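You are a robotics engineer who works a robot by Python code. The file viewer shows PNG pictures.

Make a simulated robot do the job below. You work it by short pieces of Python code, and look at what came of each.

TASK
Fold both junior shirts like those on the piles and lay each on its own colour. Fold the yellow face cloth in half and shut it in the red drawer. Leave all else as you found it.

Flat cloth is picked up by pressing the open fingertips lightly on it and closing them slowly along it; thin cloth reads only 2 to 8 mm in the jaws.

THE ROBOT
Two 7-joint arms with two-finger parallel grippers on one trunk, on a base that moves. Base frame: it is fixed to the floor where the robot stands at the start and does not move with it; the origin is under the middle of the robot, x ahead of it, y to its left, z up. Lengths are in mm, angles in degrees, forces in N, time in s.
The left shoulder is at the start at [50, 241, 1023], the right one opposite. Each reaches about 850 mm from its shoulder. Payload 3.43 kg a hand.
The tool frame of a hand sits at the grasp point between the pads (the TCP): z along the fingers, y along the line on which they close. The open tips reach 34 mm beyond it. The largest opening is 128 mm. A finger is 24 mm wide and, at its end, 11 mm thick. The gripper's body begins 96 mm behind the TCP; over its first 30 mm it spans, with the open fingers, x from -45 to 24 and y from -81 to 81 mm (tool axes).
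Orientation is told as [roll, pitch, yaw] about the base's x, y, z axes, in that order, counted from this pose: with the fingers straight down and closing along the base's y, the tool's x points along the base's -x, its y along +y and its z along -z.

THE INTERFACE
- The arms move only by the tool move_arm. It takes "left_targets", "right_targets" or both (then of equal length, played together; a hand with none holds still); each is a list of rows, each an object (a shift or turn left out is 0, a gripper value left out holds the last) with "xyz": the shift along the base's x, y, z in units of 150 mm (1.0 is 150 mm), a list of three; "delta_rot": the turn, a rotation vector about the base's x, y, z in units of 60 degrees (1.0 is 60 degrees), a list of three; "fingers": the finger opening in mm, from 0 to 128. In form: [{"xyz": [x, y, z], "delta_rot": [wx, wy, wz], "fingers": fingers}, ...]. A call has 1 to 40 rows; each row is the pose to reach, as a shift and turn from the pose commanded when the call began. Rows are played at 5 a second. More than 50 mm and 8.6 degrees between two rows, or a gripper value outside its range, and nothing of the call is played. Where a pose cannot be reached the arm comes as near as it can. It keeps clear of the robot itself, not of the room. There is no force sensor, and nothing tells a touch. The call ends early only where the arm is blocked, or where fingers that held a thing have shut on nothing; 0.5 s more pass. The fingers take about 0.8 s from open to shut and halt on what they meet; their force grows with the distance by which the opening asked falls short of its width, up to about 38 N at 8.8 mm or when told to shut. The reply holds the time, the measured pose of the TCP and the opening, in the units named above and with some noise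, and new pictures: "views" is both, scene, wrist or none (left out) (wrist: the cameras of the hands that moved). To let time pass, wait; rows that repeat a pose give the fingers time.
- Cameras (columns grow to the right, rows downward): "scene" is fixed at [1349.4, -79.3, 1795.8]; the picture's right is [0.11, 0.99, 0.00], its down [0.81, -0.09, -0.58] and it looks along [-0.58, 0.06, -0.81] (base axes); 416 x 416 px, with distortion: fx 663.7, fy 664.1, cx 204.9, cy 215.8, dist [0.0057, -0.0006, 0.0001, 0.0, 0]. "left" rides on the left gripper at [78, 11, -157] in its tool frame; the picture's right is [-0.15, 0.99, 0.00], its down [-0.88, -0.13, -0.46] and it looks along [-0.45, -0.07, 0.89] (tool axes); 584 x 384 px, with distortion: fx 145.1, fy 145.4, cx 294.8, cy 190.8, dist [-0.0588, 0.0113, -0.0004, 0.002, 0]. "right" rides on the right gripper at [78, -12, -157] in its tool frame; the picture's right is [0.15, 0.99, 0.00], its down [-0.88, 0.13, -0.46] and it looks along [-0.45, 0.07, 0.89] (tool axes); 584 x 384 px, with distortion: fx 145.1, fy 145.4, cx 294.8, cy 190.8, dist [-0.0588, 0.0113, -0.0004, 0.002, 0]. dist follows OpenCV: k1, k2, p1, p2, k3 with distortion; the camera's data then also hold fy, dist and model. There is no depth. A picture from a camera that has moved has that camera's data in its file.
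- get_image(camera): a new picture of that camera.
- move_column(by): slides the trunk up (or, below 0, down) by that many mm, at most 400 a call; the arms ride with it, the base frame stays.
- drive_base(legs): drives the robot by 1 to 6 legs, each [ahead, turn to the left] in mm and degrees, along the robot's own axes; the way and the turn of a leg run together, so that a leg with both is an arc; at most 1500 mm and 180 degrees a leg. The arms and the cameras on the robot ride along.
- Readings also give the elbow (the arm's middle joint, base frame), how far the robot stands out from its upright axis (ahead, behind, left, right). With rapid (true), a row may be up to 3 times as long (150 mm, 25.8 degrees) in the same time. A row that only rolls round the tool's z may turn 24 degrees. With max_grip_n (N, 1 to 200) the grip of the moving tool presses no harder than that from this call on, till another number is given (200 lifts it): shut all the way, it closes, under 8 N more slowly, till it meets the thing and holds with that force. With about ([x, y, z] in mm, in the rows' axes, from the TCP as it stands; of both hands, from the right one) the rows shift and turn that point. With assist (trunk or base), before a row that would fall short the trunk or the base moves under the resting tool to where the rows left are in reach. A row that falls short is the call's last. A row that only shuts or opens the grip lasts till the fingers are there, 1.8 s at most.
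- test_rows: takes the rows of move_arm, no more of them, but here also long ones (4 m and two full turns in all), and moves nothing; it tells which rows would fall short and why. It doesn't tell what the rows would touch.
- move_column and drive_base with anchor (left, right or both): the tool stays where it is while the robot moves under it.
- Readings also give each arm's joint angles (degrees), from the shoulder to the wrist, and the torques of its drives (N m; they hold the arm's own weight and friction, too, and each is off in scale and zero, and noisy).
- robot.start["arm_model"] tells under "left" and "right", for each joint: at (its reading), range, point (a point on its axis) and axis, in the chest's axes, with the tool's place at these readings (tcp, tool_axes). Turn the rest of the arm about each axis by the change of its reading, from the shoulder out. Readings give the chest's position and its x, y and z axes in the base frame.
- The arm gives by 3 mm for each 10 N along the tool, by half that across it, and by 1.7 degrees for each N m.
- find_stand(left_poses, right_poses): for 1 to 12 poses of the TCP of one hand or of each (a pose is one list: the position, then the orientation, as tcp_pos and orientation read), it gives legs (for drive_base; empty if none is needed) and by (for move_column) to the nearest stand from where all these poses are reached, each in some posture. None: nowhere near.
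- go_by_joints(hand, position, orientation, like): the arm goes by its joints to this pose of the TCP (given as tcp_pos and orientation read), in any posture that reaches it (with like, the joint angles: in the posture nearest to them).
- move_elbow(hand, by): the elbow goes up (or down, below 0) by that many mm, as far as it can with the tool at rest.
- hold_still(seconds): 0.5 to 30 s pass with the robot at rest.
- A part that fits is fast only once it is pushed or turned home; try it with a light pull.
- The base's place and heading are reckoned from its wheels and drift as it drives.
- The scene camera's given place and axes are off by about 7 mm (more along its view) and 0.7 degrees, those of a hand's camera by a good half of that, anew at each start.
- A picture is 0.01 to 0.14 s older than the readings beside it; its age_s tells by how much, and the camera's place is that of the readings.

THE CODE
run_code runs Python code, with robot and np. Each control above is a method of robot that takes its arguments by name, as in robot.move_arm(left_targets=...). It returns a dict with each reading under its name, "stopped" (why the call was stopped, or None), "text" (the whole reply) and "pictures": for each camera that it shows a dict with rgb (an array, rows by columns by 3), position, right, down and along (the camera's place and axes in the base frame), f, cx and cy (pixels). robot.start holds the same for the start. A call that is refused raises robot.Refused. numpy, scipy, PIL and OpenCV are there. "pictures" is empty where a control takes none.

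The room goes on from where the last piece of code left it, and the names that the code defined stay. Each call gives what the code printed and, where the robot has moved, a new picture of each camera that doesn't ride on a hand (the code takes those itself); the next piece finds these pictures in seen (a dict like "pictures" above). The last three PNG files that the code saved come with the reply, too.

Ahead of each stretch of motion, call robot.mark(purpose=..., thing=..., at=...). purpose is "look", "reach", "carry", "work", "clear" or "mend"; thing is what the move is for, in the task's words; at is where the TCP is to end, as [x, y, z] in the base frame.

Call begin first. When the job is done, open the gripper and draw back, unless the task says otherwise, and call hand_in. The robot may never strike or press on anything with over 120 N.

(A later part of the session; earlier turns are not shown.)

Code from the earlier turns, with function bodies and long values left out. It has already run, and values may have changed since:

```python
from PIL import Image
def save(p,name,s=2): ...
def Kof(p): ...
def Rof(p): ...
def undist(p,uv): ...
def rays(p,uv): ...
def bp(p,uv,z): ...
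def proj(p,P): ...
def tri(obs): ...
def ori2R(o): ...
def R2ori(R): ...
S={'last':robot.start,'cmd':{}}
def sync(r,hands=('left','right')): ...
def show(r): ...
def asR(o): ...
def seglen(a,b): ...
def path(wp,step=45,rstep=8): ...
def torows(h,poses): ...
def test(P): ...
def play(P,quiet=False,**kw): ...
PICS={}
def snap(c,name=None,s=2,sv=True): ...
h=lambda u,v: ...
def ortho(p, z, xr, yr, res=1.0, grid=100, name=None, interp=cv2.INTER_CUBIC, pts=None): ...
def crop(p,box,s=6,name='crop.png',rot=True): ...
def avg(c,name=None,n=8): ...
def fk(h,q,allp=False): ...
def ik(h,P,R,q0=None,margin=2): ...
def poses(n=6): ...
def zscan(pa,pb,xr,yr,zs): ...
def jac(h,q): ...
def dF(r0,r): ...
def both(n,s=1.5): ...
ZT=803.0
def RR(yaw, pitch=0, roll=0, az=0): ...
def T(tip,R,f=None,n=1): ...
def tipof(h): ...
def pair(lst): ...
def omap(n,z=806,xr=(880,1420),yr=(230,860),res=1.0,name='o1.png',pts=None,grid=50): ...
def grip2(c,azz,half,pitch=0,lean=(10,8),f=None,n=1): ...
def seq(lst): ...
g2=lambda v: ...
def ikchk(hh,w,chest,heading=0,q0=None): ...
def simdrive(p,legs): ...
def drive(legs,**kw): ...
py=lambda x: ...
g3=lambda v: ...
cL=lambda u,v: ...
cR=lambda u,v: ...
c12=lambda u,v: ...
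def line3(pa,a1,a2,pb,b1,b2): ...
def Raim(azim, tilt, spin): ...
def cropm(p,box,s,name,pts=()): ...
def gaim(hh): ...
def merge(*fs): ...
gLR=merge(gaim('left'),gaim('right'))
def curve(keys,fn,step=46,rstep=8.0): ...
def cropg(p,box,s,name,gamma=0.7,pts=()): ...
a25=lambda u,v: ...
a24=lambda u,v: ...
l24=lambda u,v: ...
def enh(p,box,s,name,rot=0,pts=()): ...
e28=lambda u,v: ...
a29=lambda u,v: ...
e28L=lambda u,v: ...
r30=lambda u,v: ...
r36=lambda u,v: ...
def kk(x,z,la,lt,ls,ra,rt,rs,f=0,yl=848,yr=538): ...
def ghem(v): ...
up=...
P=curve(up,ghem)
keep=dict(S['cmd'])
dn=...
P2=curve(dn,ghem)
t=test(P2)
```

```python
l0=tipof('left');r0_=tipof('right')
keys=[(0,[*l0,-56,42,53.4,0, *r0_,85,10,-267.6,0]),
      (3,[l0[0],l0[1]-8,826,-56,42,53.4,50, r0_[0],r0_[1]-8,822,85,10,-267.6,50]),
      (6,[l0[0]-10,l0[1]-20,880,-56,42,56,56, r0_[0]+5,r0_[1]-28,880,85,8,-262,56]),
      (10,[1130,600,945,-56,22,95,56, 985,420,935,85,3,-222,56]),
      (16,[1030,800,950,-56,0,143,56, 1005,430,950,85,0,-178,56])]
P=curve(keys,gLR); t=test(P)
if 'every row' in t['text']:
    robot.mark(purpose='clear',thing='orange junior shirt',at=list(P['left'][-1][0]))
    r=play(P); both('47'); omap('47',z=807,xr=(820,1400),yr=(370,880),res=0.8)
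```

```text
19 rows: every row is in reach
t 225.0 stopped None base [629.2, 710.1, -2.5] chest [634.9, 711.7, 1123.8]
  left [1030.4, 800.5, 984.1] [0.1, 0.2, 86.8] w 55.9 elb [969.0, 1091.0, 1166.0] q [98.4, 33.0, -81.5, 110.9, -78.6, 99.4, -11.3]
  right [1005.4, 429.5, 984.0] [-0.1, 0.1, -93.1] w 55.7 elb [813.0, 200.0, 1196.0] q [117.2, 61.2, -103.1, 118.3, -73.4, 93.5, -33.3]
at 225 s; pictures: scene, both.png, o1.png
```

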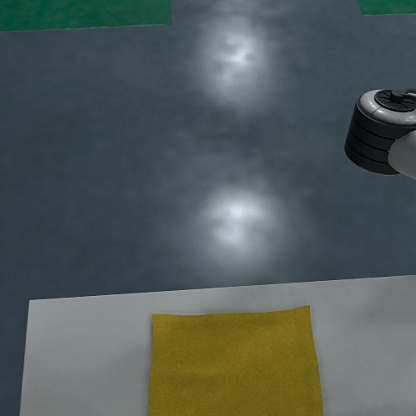

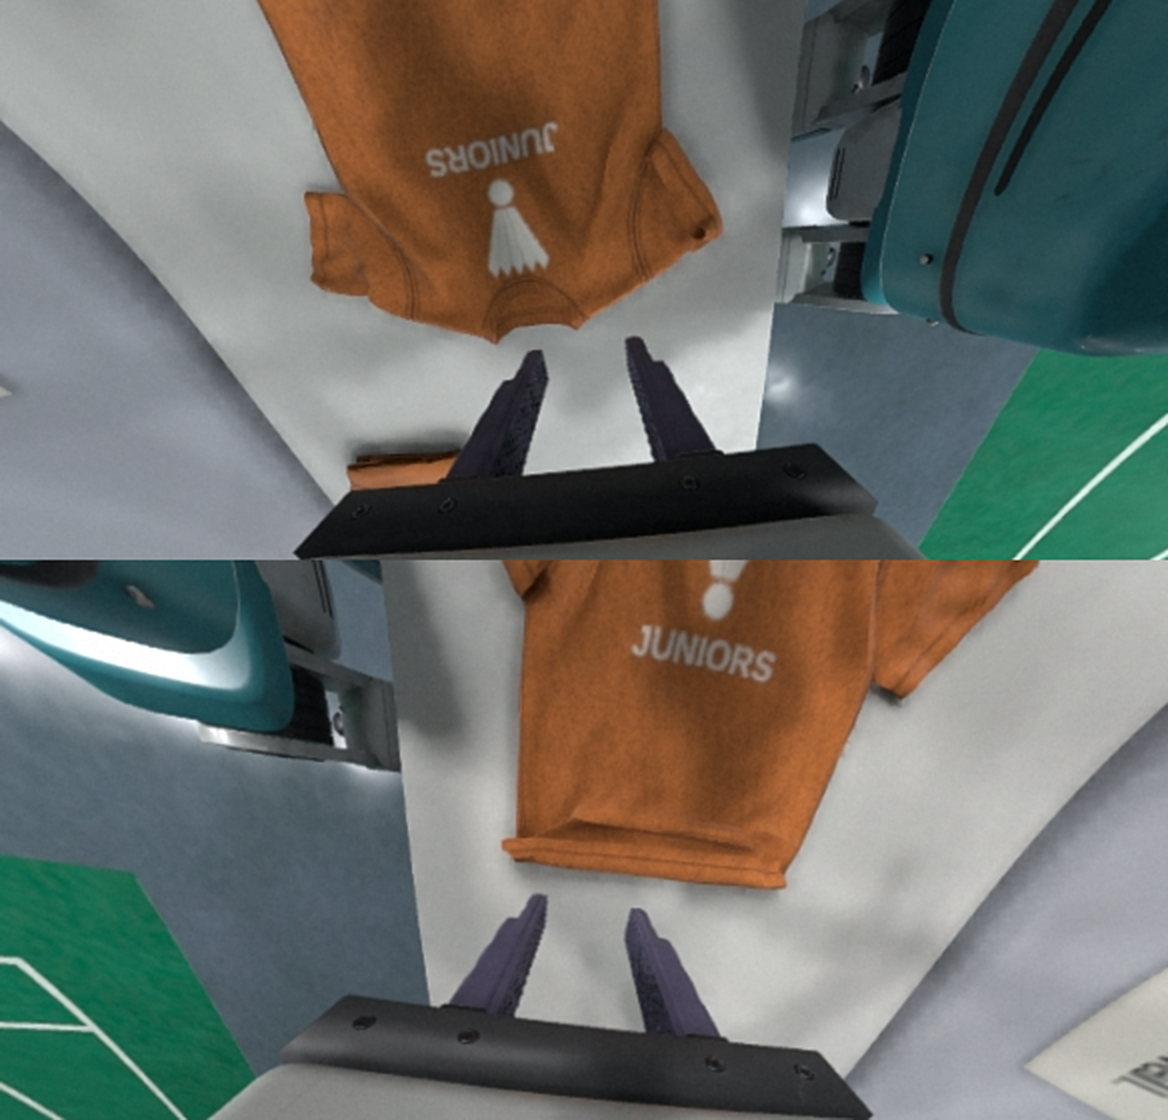

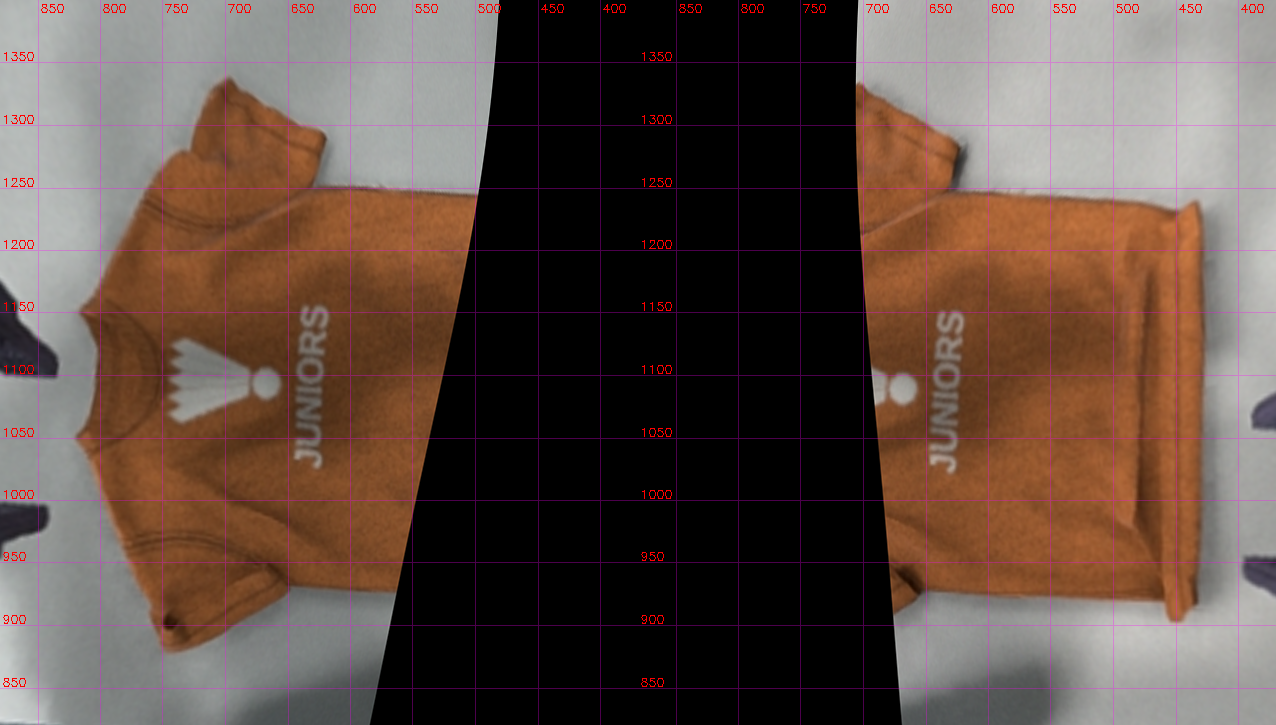

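```python
az=-3.0
P=path({'left':[T([1085,740,850],RR(87),56,3),T([1088,730,815],RR(87),56,1),T([1088,730,802],RR(87),56,1)],
        'right':[T([1075,485,860],RR(-93),128,3),T([1079,490,825],RR(-93),128,1),T([1079,490,807.5],RR(-93),128,1)]})
t=test(P)
if 'every row' in t['text']:
    robot.mark(purpose='work',thing='orange junior shirt: smooth the hem out',at=[1074,375,842])
    r=play(P)
    r=play(path({'right':[T([1076,430,807.5],RR(-93),128,3),T([1073,378,808],RR(-93),128,2),T([1060,375,850],RR(-93),100,1),T([1015,400,905],RR(-93),56,2)],
                 'left':[(None,None,None,3),(None,None,None,2),T([1085,735,835],RR(87),56,1),T([1030,785,905],RR(87),56,2)]}))
    both('48'); omap('48',z=806,xr=(820,1400),yr=(350,860),res=0.8)
```

```text
5 rows: every row is in reach
t 226.5 stopped None base [629.1, 710.1, -2.5] chest [634.5, 711.9, 1124.1]
  left [1088.2, 729.5, 837.5] [0.0, 0.2, 86.7] w 55.9 elb [998.0, 1016.0, 1094.0] q [84.5, 18.3, -92.1, 91.7, -95.3, 86.2, -17.2]
  right [1078.5, 490.2, 841.2] [-0.2, 0.0, -93.1] w 127.4 elb [903.0, 260.0, 1154.0] q [98.9, 43.2, -110.2, 103.6, -86.6, 75.0, -30.7]
t 229.0 stopped None base [629.2, 710.1, -2.5] chest [635.1, 711.7, 1122.6]
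  left [1030.1, 785.2, 939.5] [0.1, 0.2, 86.7] w 55.9 elb [977.0, 1080.0, 1147.0] q [94.8, 30.9, -85.5, 111.4, -83.5, 94.8, -9.9]
  right [1015.3, 399.2, 938.7] [-0.1, 0.1, -93.0] w 56.1 elb [800.0, 190.0, 1176.0] q [113.6, 65.2, -107.7, 117.2, -79.5, 89.0, -39.2]
at 229 s; pictures: scene, both.png, o1.png
```

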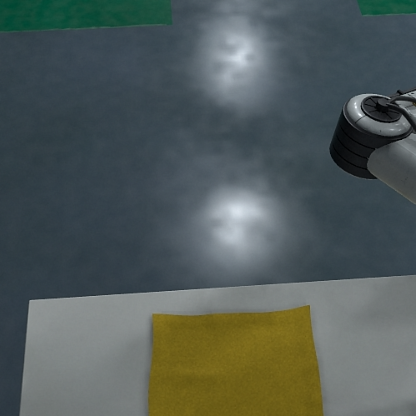

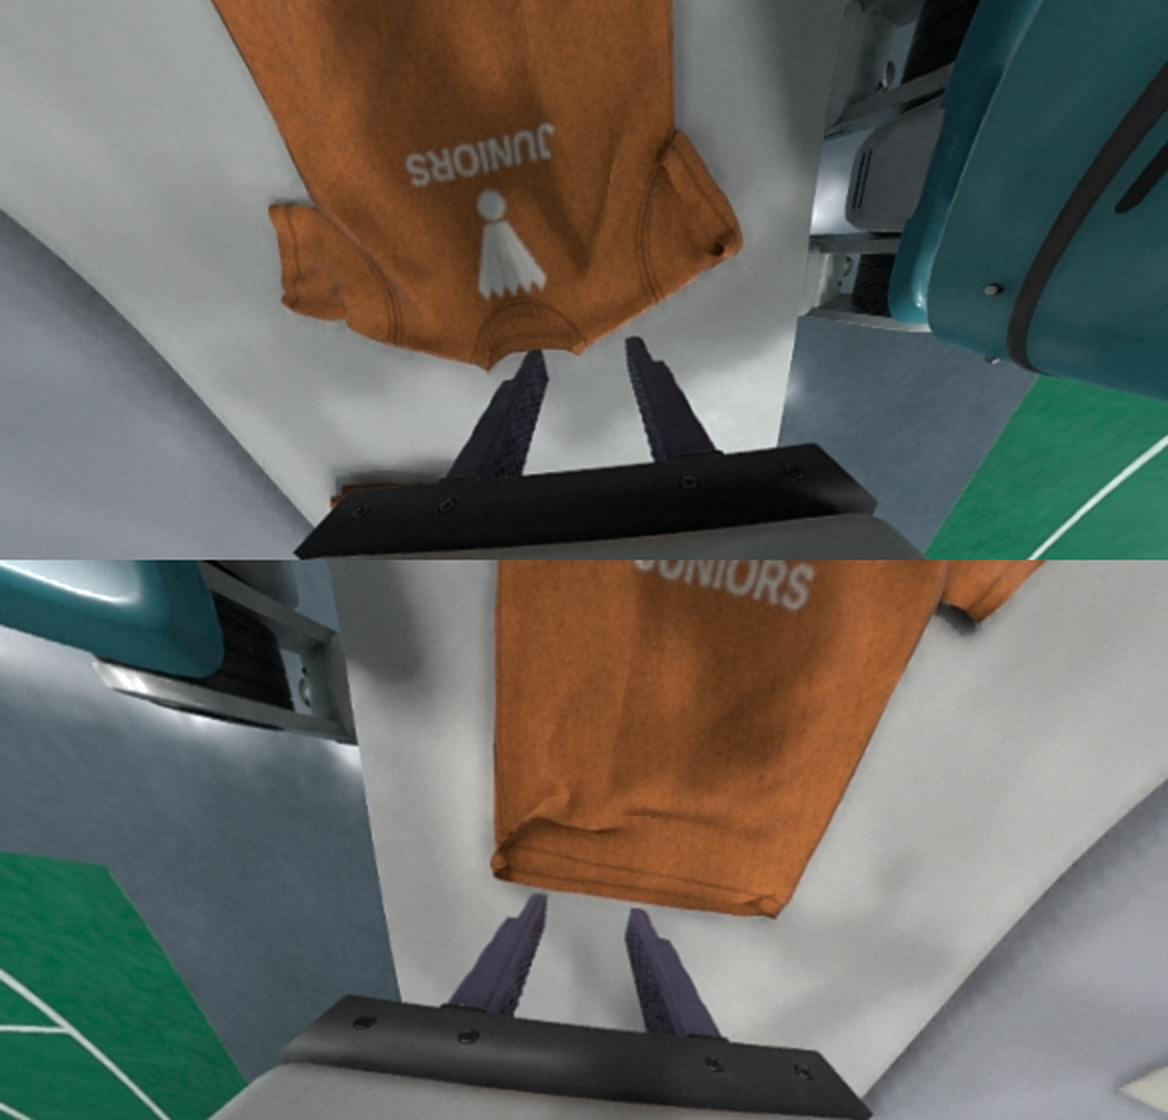

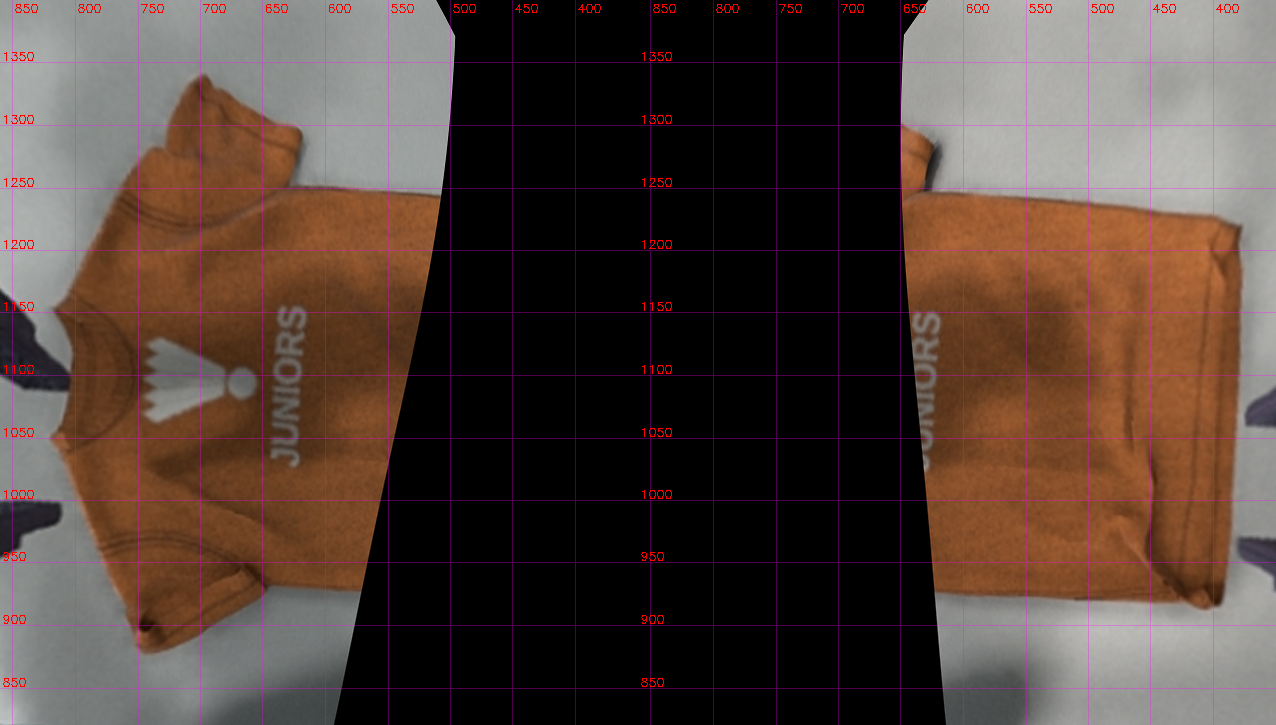

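```python
az=-4.2
ex=np.array([np.cos(np.radians(az)),np.sin(np.radians(az)),0]);ey=np.array([-ex[1],ex[0],0])
gl=np.array([1014,777,ZT]);gr=np.array([988,427,ZT])
P=path(pair([(0,50,0,56,2),(0,15,0,56,1),(0,-2.3,0,56,2)]))
t=test(P)
if 'every row' in t['text']:
    robot.mark(purpose='reach',thing='orange junior shirt',at=list(P['left'][-1][0]))
    r=play(P)
    robot.mark(purpose='work',thing='orange junior shirt: pinch the near fold line',at=list(P['left'][-1][0]))
    r=play(path({'left':[(None,None,0,6)],'right':[(None,None,0,6)]})); both('49')
```

```text
5 rows: every row is in reach
t 230.5 stopped None base [629.1, 710.1, -2.5] chest [634.2, 712.0, 1122.9]
  left [1014.2, 776.5, 837.3] [0.0, 0.2, 85.7] w 55.9 elb [979.0, 1075.0, 1095.0] q [84.5, 29.7, -93.5, 113.8, -96.9, 86.1, -7.4]
  right [987.6, 427.5, 836.5] [-0.1, 0.0, -94.0] w 56.1 elb [815.0, 193.0, 1144.0] q [100.7, 63.7, -112.9, 124.2, -93.4, 76.4, -28.6]
t 234.2 stopped None base [629.2, 710.1, -2.5] chest [634.3, 712.0, 1123.7]
  left [1014.8, 776.3, 837.3] [0.0, 0.0, 85.5] w 4.8 elb [979.0, 1074.0, 1095.0] q [84.4, 29.6, -93.5, 113.6, -97.0, 86.2, -7.6]
  right [988.2, 427.2, 836.6] [-0.1, 0.2, -94.3] w 4.2 elb [815.0, 193.0, 1147.0] q [101.7, 63.6, -114.2, 124.0, -93.1, 75.7, -28.5]
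at 234 s; pictures: scene, both.png
```

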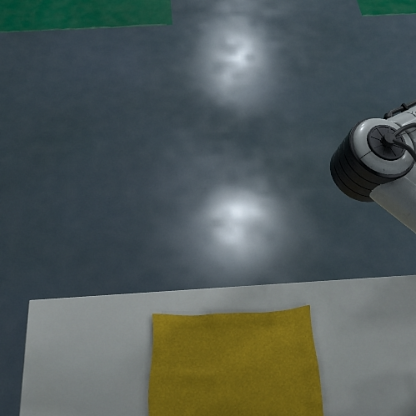

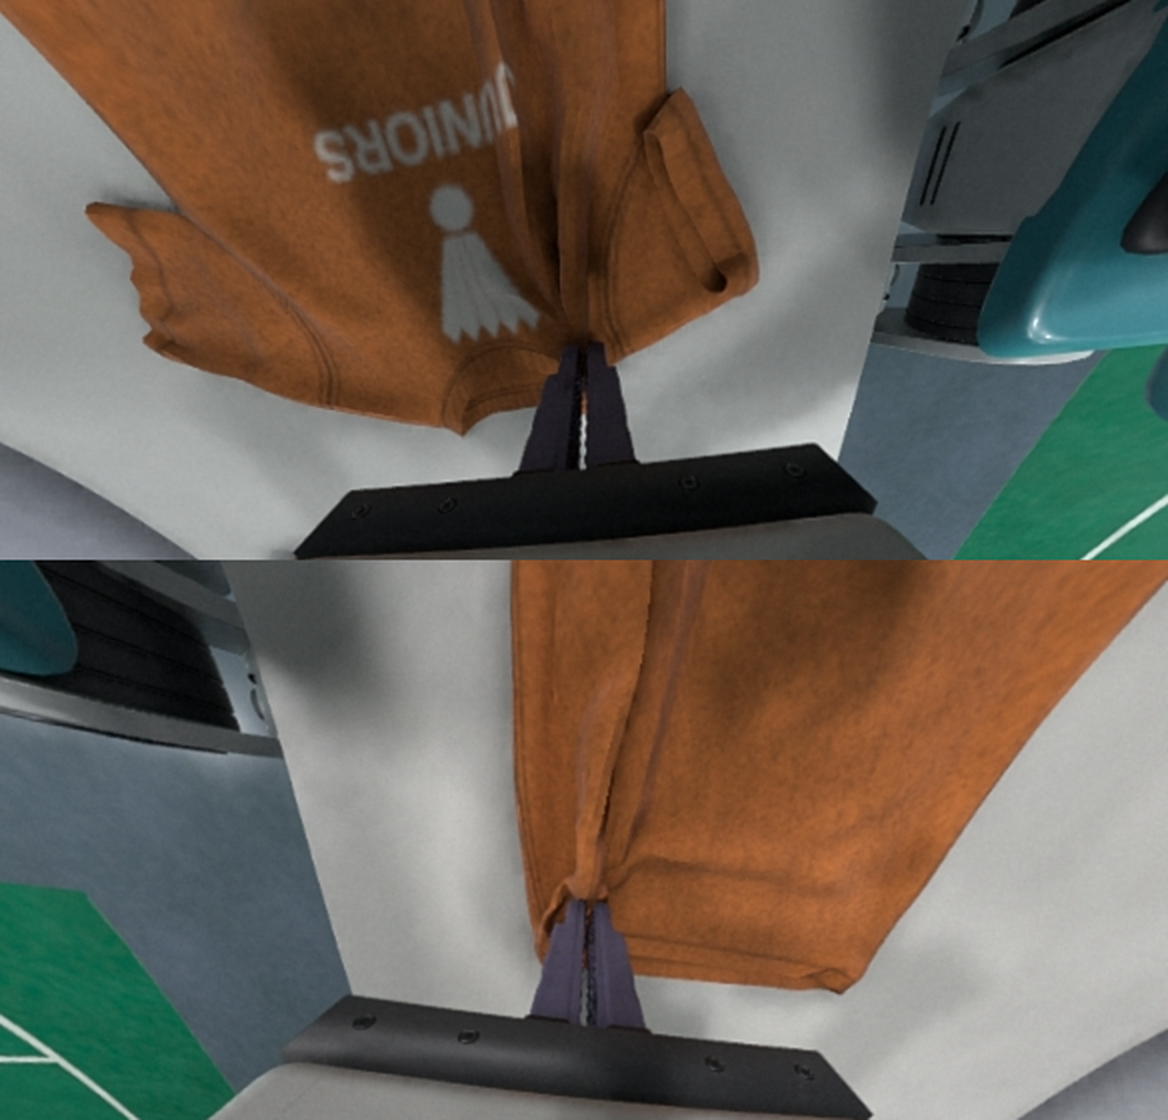

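```python
gl=gl+2*ey; gr=gr-2*ey
P=path(pair([(3,20,0,None,1),(85,102,-5,None,3),(160,172,-10,None,3)]))
t=test(P)
if 'every row' in t['text']:
    robot.mark(purpose='work',thing='orange junior shirt: fold the near side in behind',at=list(P['left'][-1][0]))
    r=play(P); both('50');
```

```text
7 rows: every row is in reach
t 236.2 stopped None base [629.1, 710.1, -2.5] chest [634.9, 711.7, 1123.7]
  left [1168.3, 767.3, 1009.0] [-9.8, 0.1, 85.7] w 4.8 elb [990.0, 1031.0, 1180.0] q [100.5, 21.1, -83.6, 83.1, -90.0, 96.4, -29.7]
  right [1141.8, 413.6, 1008.8] [9.8, 0.1, -94.2] w 4.2 elb [863.0, 237.0, 1208.0] q [114.1, 49.6, -102.2, 93.7, -81.0, 88.4, -45.4]
at 238 s; pictures: scene, both.png
```

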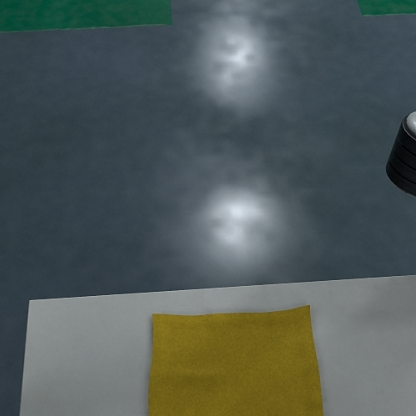

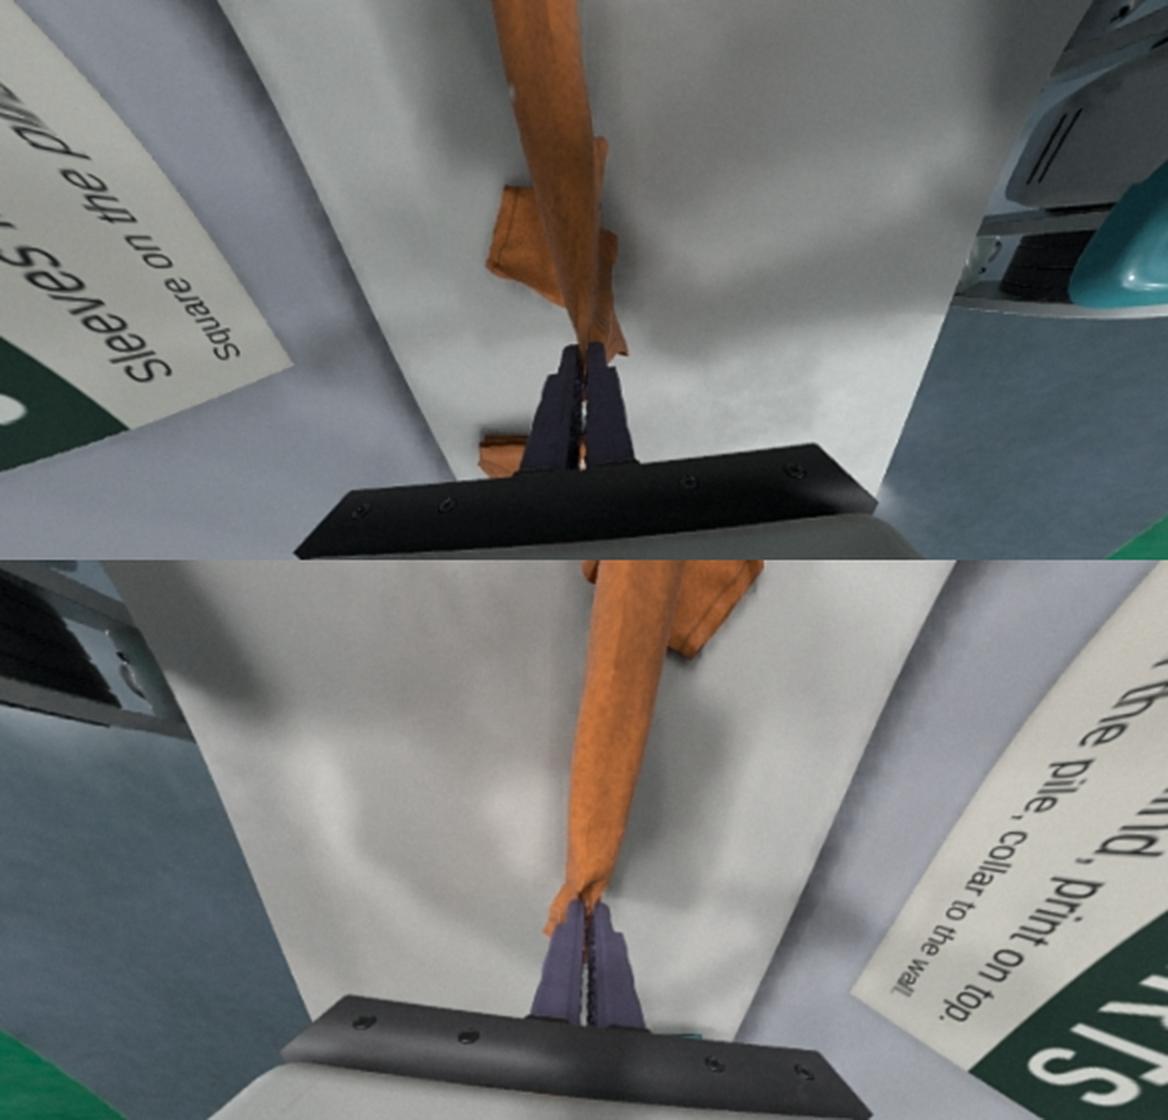

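```python
P=path(pair([(150,145,-11,None,2),(100,98,-13,None,3),(50,50,-15,None,3),(8,9,-16,None,3)]))
t=test(P)
if 'every row' in t['text']:
    r=play(P); both('51');
```

```text
11 rows: every row is in reach
t 240.5 stopped None base [629.2, 710.1, -2.5] chest [635.0, 711.8, 1124.8]
  left [1012.7, 778.7, 844.6] [-15.8, 0.0, 85.8] w 4.8 elb [976.0, 1081.0, 1102.0] q [85.8, 31.1, -97.2, 127.1, -114.3, 86.2, 6.1]
  right [986.0, 425.4, 844.8] [15.9, 0.0, -94.2] w 4.2 elb [776.0, 175.0, 1138.0] q [100.9, 71.6, -114.9, 138.1, -114.1, 72.4, -17.6]
at 241 s; pictures: scene, both.png
```

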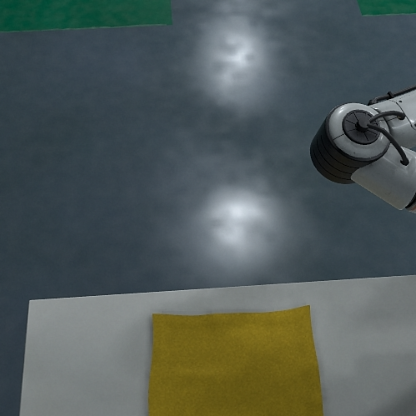

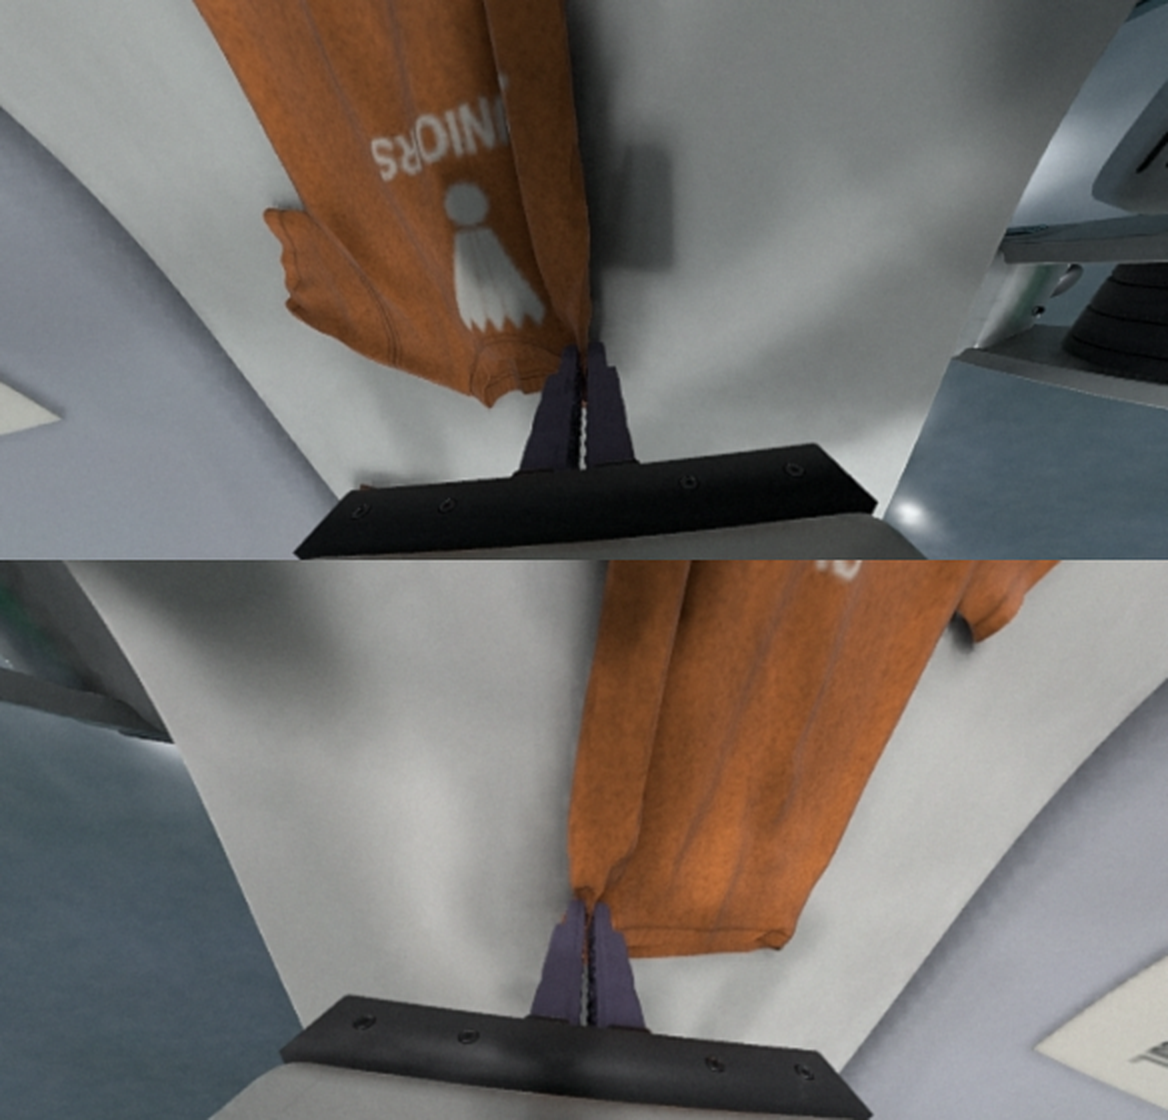

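```python
P=path(pair([(-6,9,-14,None,1),(-13,11,-12,30,2),(-35,19,-6,50,2),(-40,55,-3,56,1),(70,115,0,56,3)]))
t=test(P)
if 'every row' in t['text']:
    robot.mark(purpose='clear',thing='orange junior shirt',at=list(P['left'][-1][0]))
    r=play(P); both('52'); omap('52',z=808,xr=(900,1380),yr=(360,860),res=0.8)
```

```text
9 rows: every row is in reach
t 243.2 stopped None base [629.1, 710.1, -2.5] chest [634.9, 711.8, 1124.4]
  left [1083.6, 773.7, 952.1] [-0.1, 0.0, 85.7] w 55.9 elb [986.0, 1056.0, 1153.0] q [95.4, 26.0, -85.3, 97.9, -84.3, 96.3, -19.5]
  right [1057.5, 420.0, 952.3] [-0.1, 0.2, -94.1] w 56.1 elb [839.0, 213.0, 1190.0] q [112.0, 56.5, -105.9, 107.8, -77.6, 88.9, -38.9]
at 243 s; pictures: scene, both.png, o1.png
```

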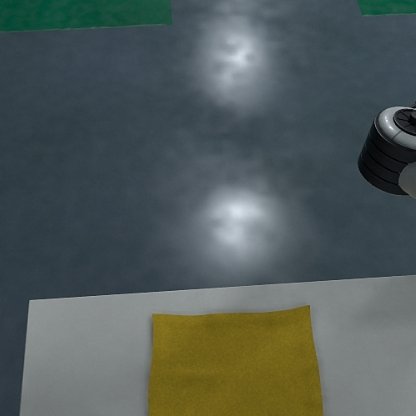

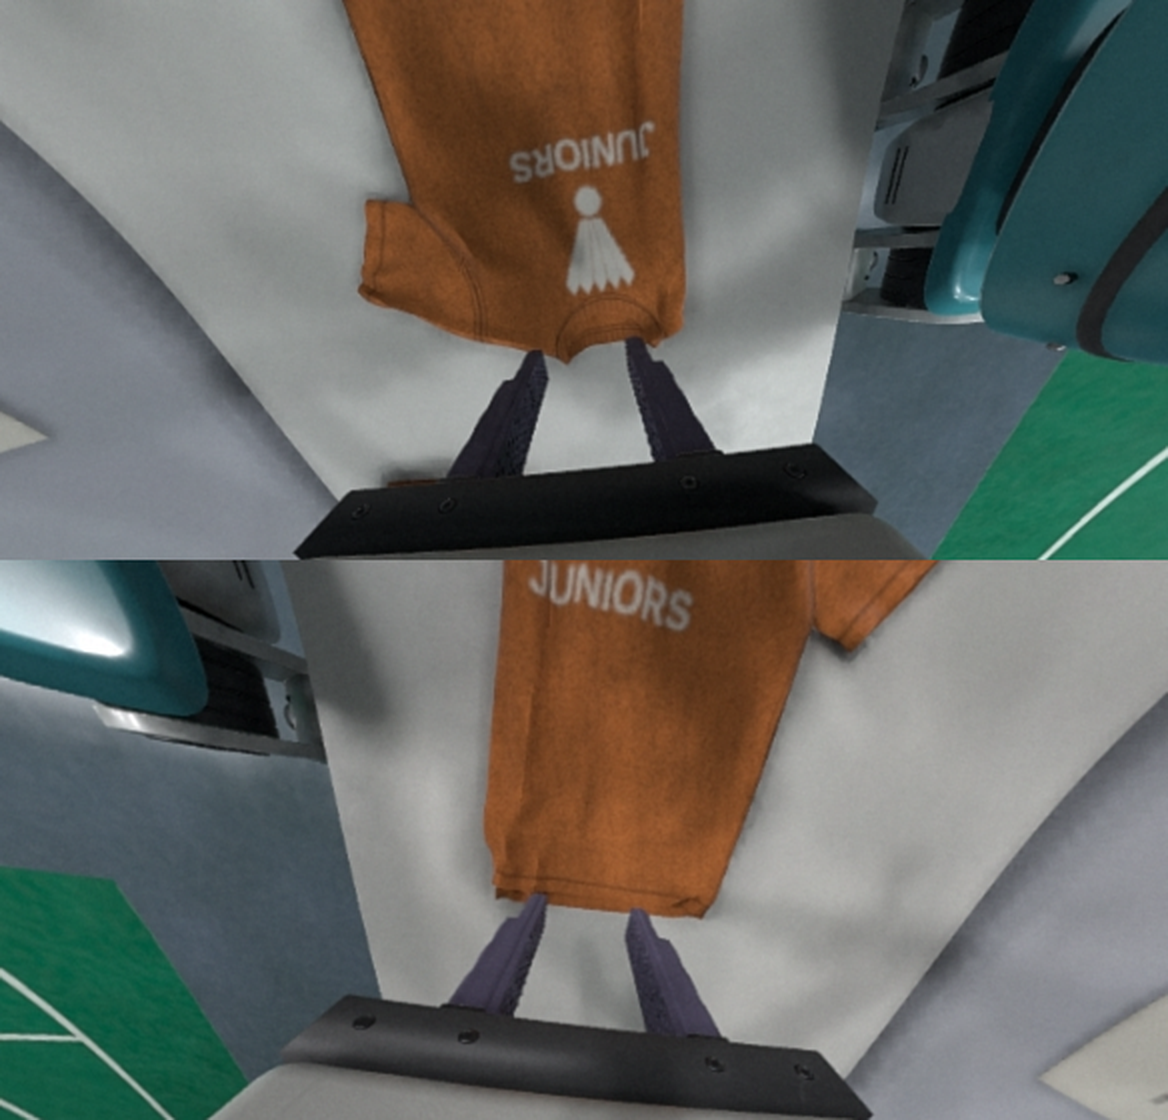

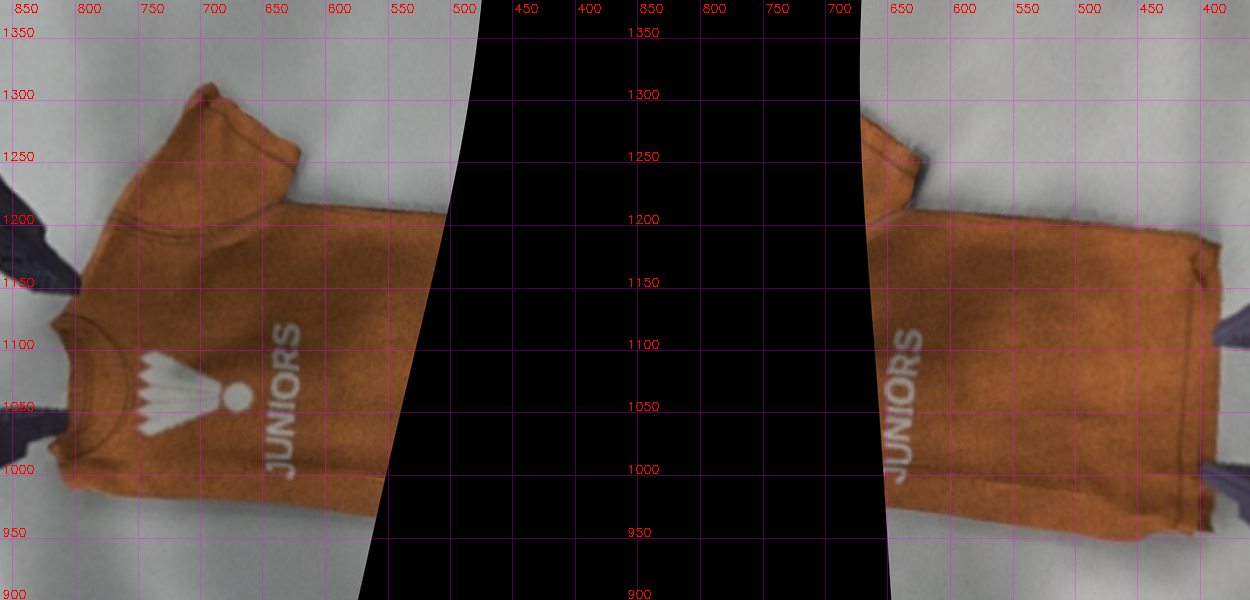

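```python
gl=np.array([1152,774,ZT]);gr=np.array([1124,421,ZT])
P=path(pair([(-12,50,0,56,2),(0,15,0,56,1),(0,-2.3,0,56,2)]))
t=test(P)
if 'every row' in t['text']:
    robot.mark(purpose='reach',thing='orange junior shirt',at=list(P['left'][-1][0]))
    r=play(P)
    robot.mark(purpose='work',thing='orange junior shirt: pinch the far fold line',at=list(P['left'][-1][0]))
    r=play(path({'left':[(None,None,0,6)],'right':[(None,None,0,6)]})); both('53')
```

```text
5 rows: every row is in reach
t 244.7 stopped None base [629.1, 710.1, -2.5] chest [634.3, 712.0, 1124.6]
  left [1152.3, 773.5, 837.6] [0.0, 0.0, 85.7] w 55.9 elb [995.0, 1028.0, 1097.0] q [84.8, 20.7, -91.7, 80.0, -94.1, 85.7, -32.2]
  right [1124.1, 420.8, 836.4] [0.1, 0.1, -94.1] w 56.1 elb [891.0, 247.0, 1148.0] q [97.7, 46.5, -110.5, 91.1, -84.8, 74.9, -45.4]
t 248.0 stopped None base [629.1, 710.1, -2.5] chest [634.2, 712.0, 1124.4]
  left [1152.3, 773.3, 837.8] [0.0, -0.2, 85.9] w 4.0 elb [995.0, 1027.0, 1097.0] q [84.9, 20.5, -91.7, 79.8, -94.2, 85.9, -32.0]
  right [1124.1, 421.1, 836.7] [0.2, 0.0, -94.1] w 3.7 elb [891.0, 247.0, 1148.0] q [97.6, 46.5, -110.4, 91.2, -85.0, 75.0, -45.3]
at 248 s; pictures: scene, both.png
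```

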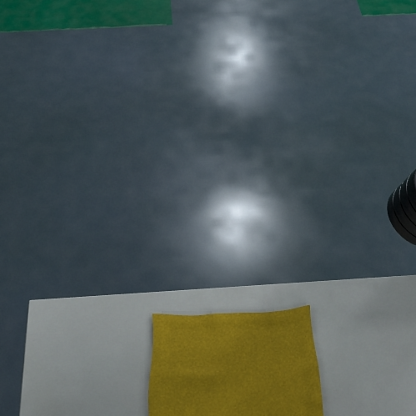

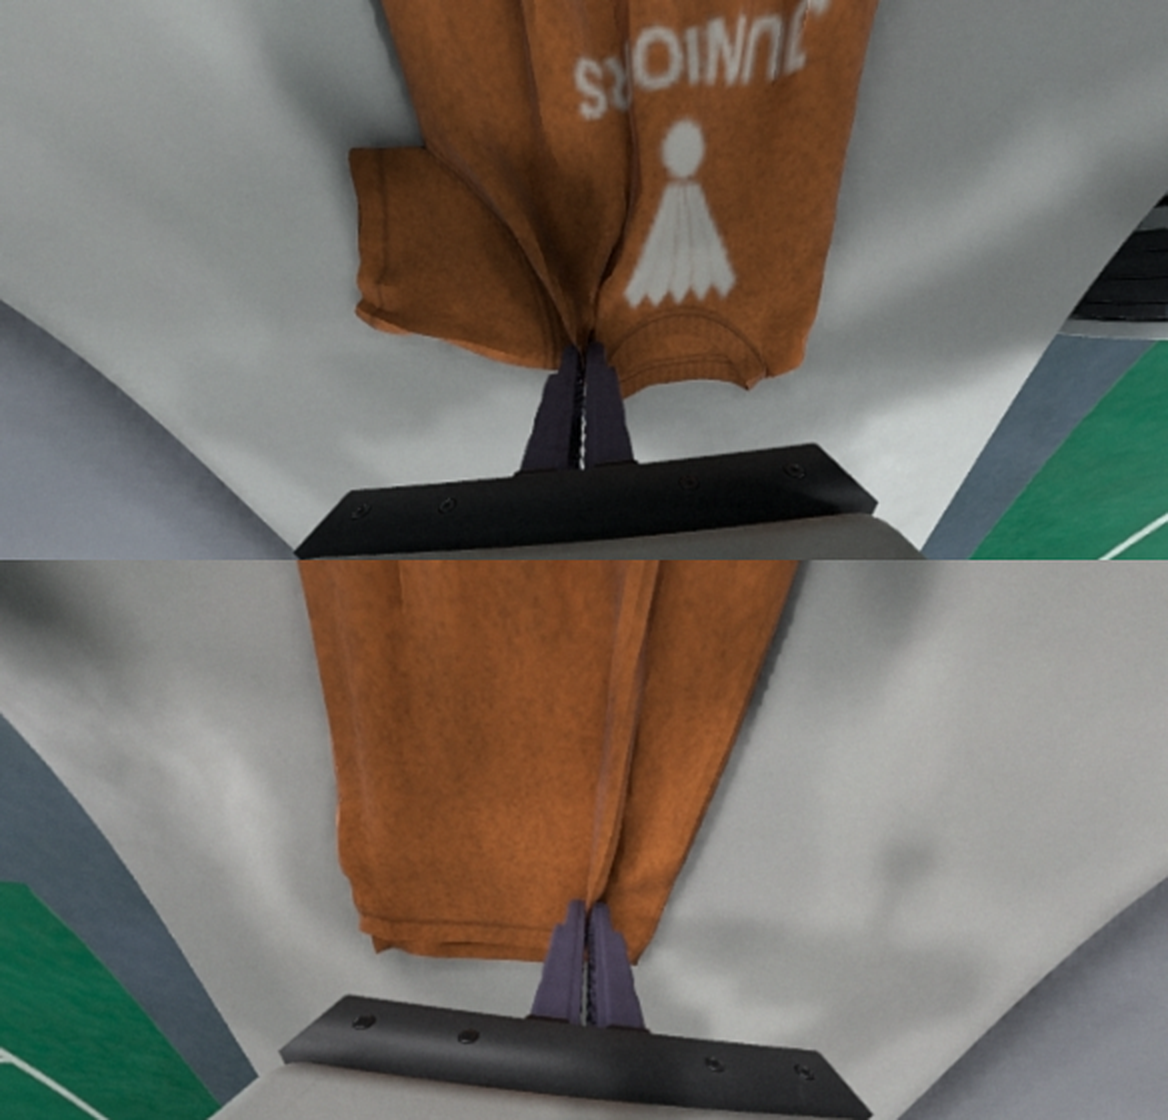

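```python
print(gl,gr,az,ex,ey)
show(S['last'])
both('o_far0')
```

```text
[1152.  774.  803.] [1124.  421.  803.] -4.2 [ 1.  -0.1  0. ] [0.1 1.  0. ]
t 248.0 stopped None base [629.1, 710.1, -2.5] chest [634.2, 712.0, 1124.4]
  left [1152.3, 773.3, 837.8] [0.0, -0.2, 85.9] w 4.0 elb [995.0, 1027.0, 1097.0] q [84.9, 20.5, -91.7, 79.8, -94.2, 85.9, -32.0]
  right [1124.1, 421.1, 836.7] [0.2, 0.0, -94.1] w 3.7 elb [891.0, 247.0, 1148.0] q [97.6, 46.5, -110.4, 91.2, -85.0, 75.0, -45.3]
at 248 s; pictures: both.png
```

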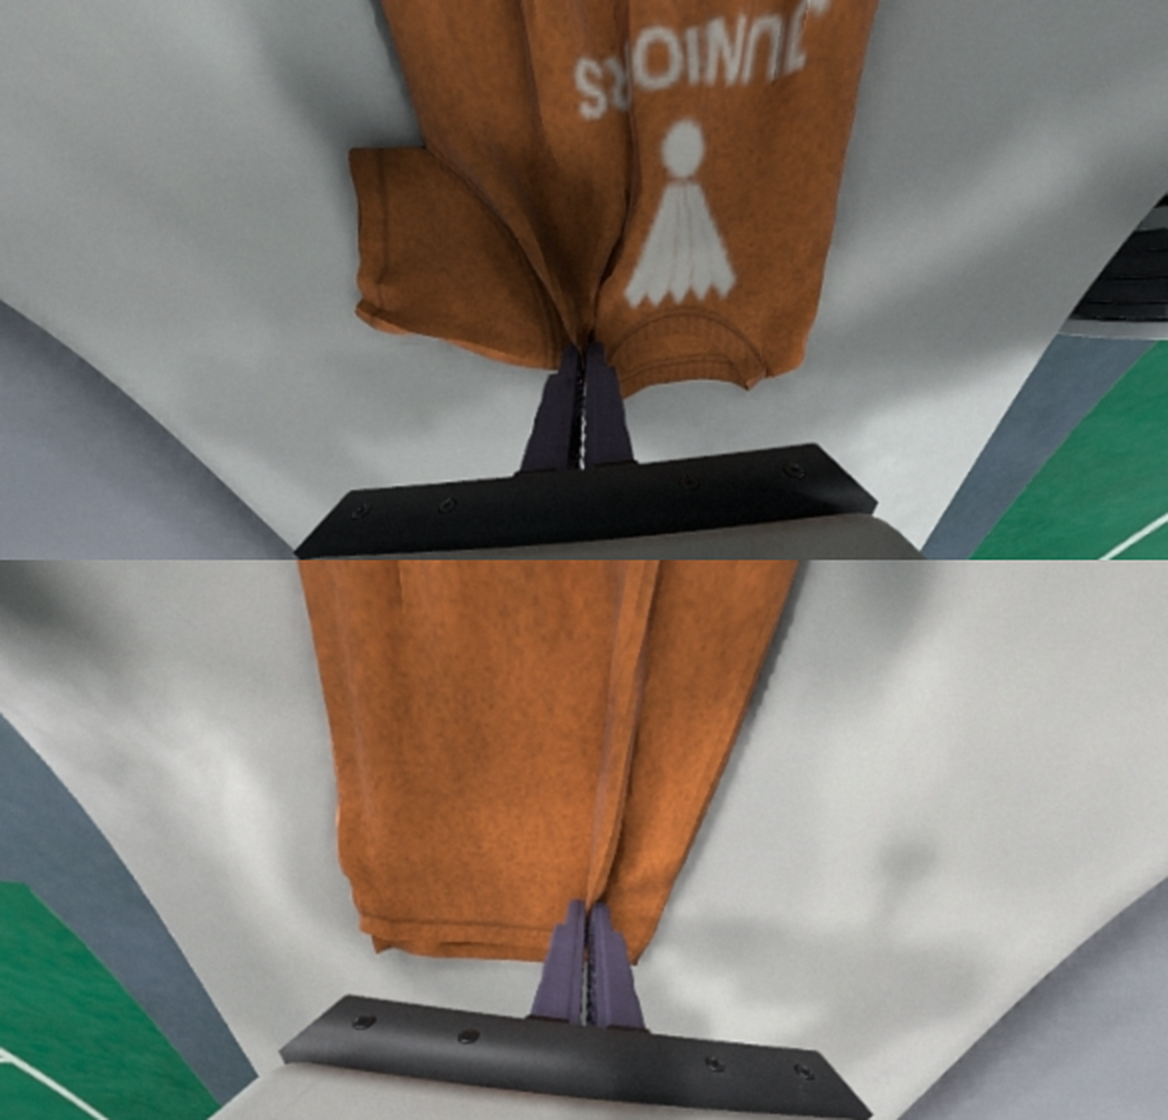

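```python
P=path(pair([(-12,25,0,None,1),(-62,92,0,None,3),(-118,140,0,None,2),(-158,160,0,None,2)]))
t=test(P); print(t['text'][:300])
if 'every row' in t['text']:
    robot.mark(purpose='work',thing='orange junior shirt: fold far sleeve in behind',at=[float(x) for x in P['left'][-1][0]])
    play(P); both('o_far1')
```

```text
8 rows: every row is in reach
every row is in reach
t 250.1 stopped None base [629.2, 710.1, -2.5] chest [635.1, 711.8, 1123.4]
  left [994.6, 786.5, 997.6] [0.2, -0.2, 86.0] w 4.0 elb [972.0, 1080.0, 1179.0] q [100.8, 30.8, -80.2, 115.5, -74.7, 99.8, -4.7]
  right [966.0, 432.0, 997.5] [0.1, -0.1, -94.2] w 3.7 elb [792.0, 190.0, 1195.0] q [120.2, 65.2, -100.9, 125.9, -70.3, 96.2, -27.9]
at 251 s; pictures: scene, both.png
```

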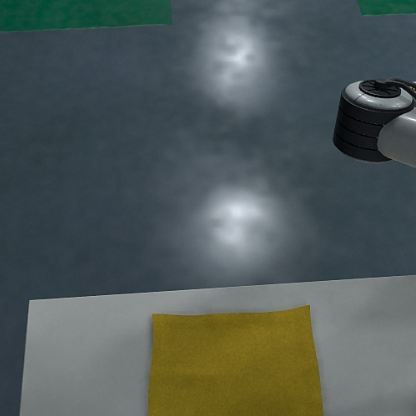

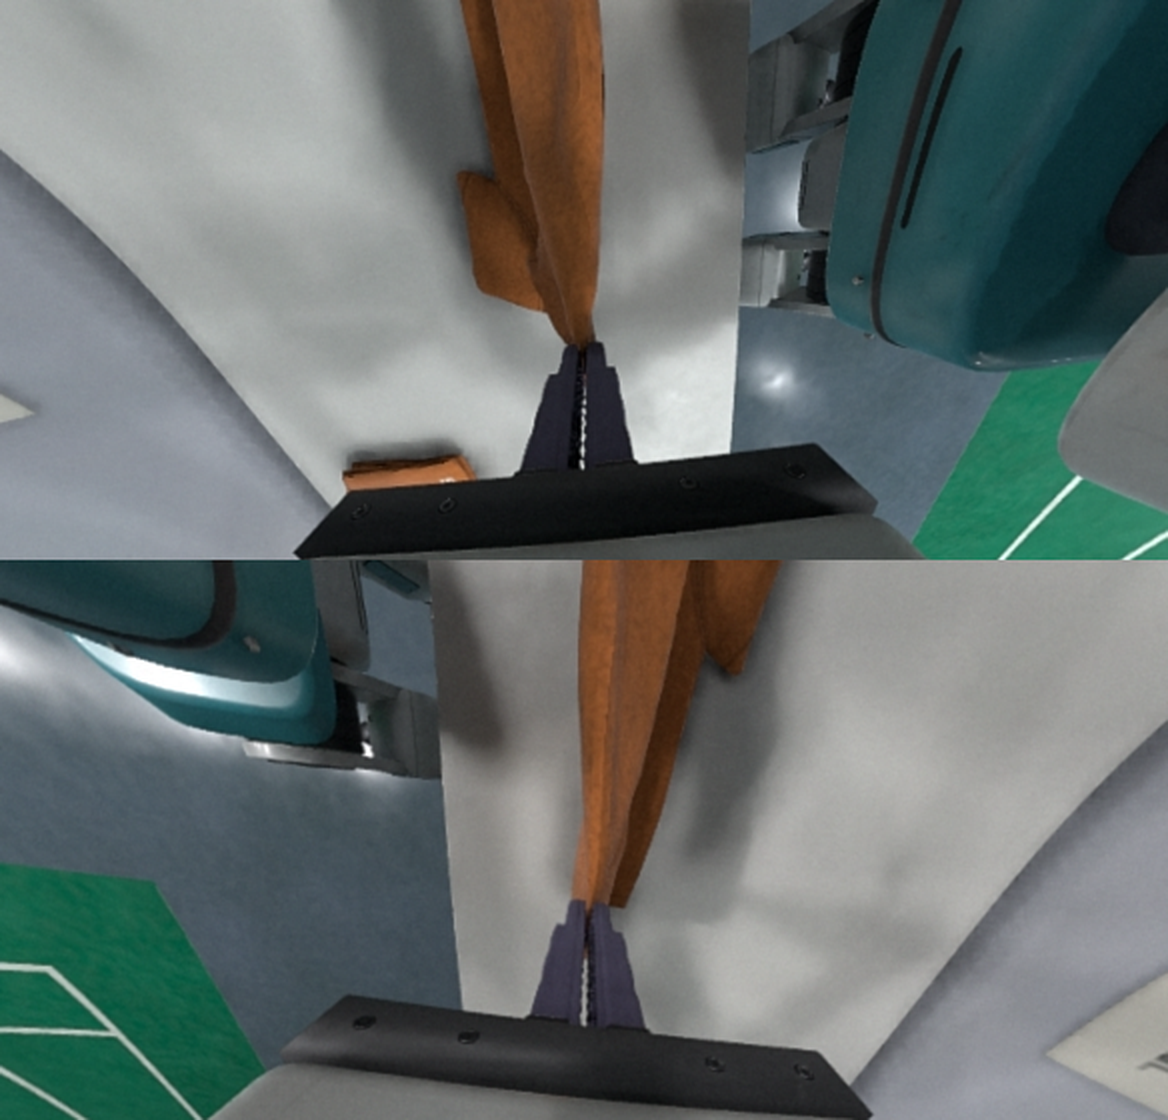

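```python
L=PICS['Lo_far1'];R_=PICS['Ro_far1']
print(tri([(L,h(459,174)),(R_,h(738,672-560))]))
for uv in [(459,174),(479,290),(540,310),(492,175)]:
    print(uv,bp(L,h(*uv),805))
print(bp(R_,h(738,112),805))
a=crop(L,200,20,340,200,5) if False else None
im=Image.fromarray(np.hstack([L['rgb'][0:200,200:340],R_['rgb'][0:200,260:400]]).astype(np.uint8)).resize((1120,800),Image.LANCZOS); im.save('c.png')
```

```text
(array([1090.7,  626.9,  810.6]), [array([ 0.8, -0.1]), array([0.9, 0.1])])
(459, 174) [[1094.3  625.3  805. ]]
(479, 290) [[1116.8  738.8  805. ]]
(540, 310) [[1053.3  777.8  805. ]]
(492, 175) [[1061.7  634.3  805. ]]
[[1091.1  628.7  805. ]]
at 251 s; pictures: c.png
```

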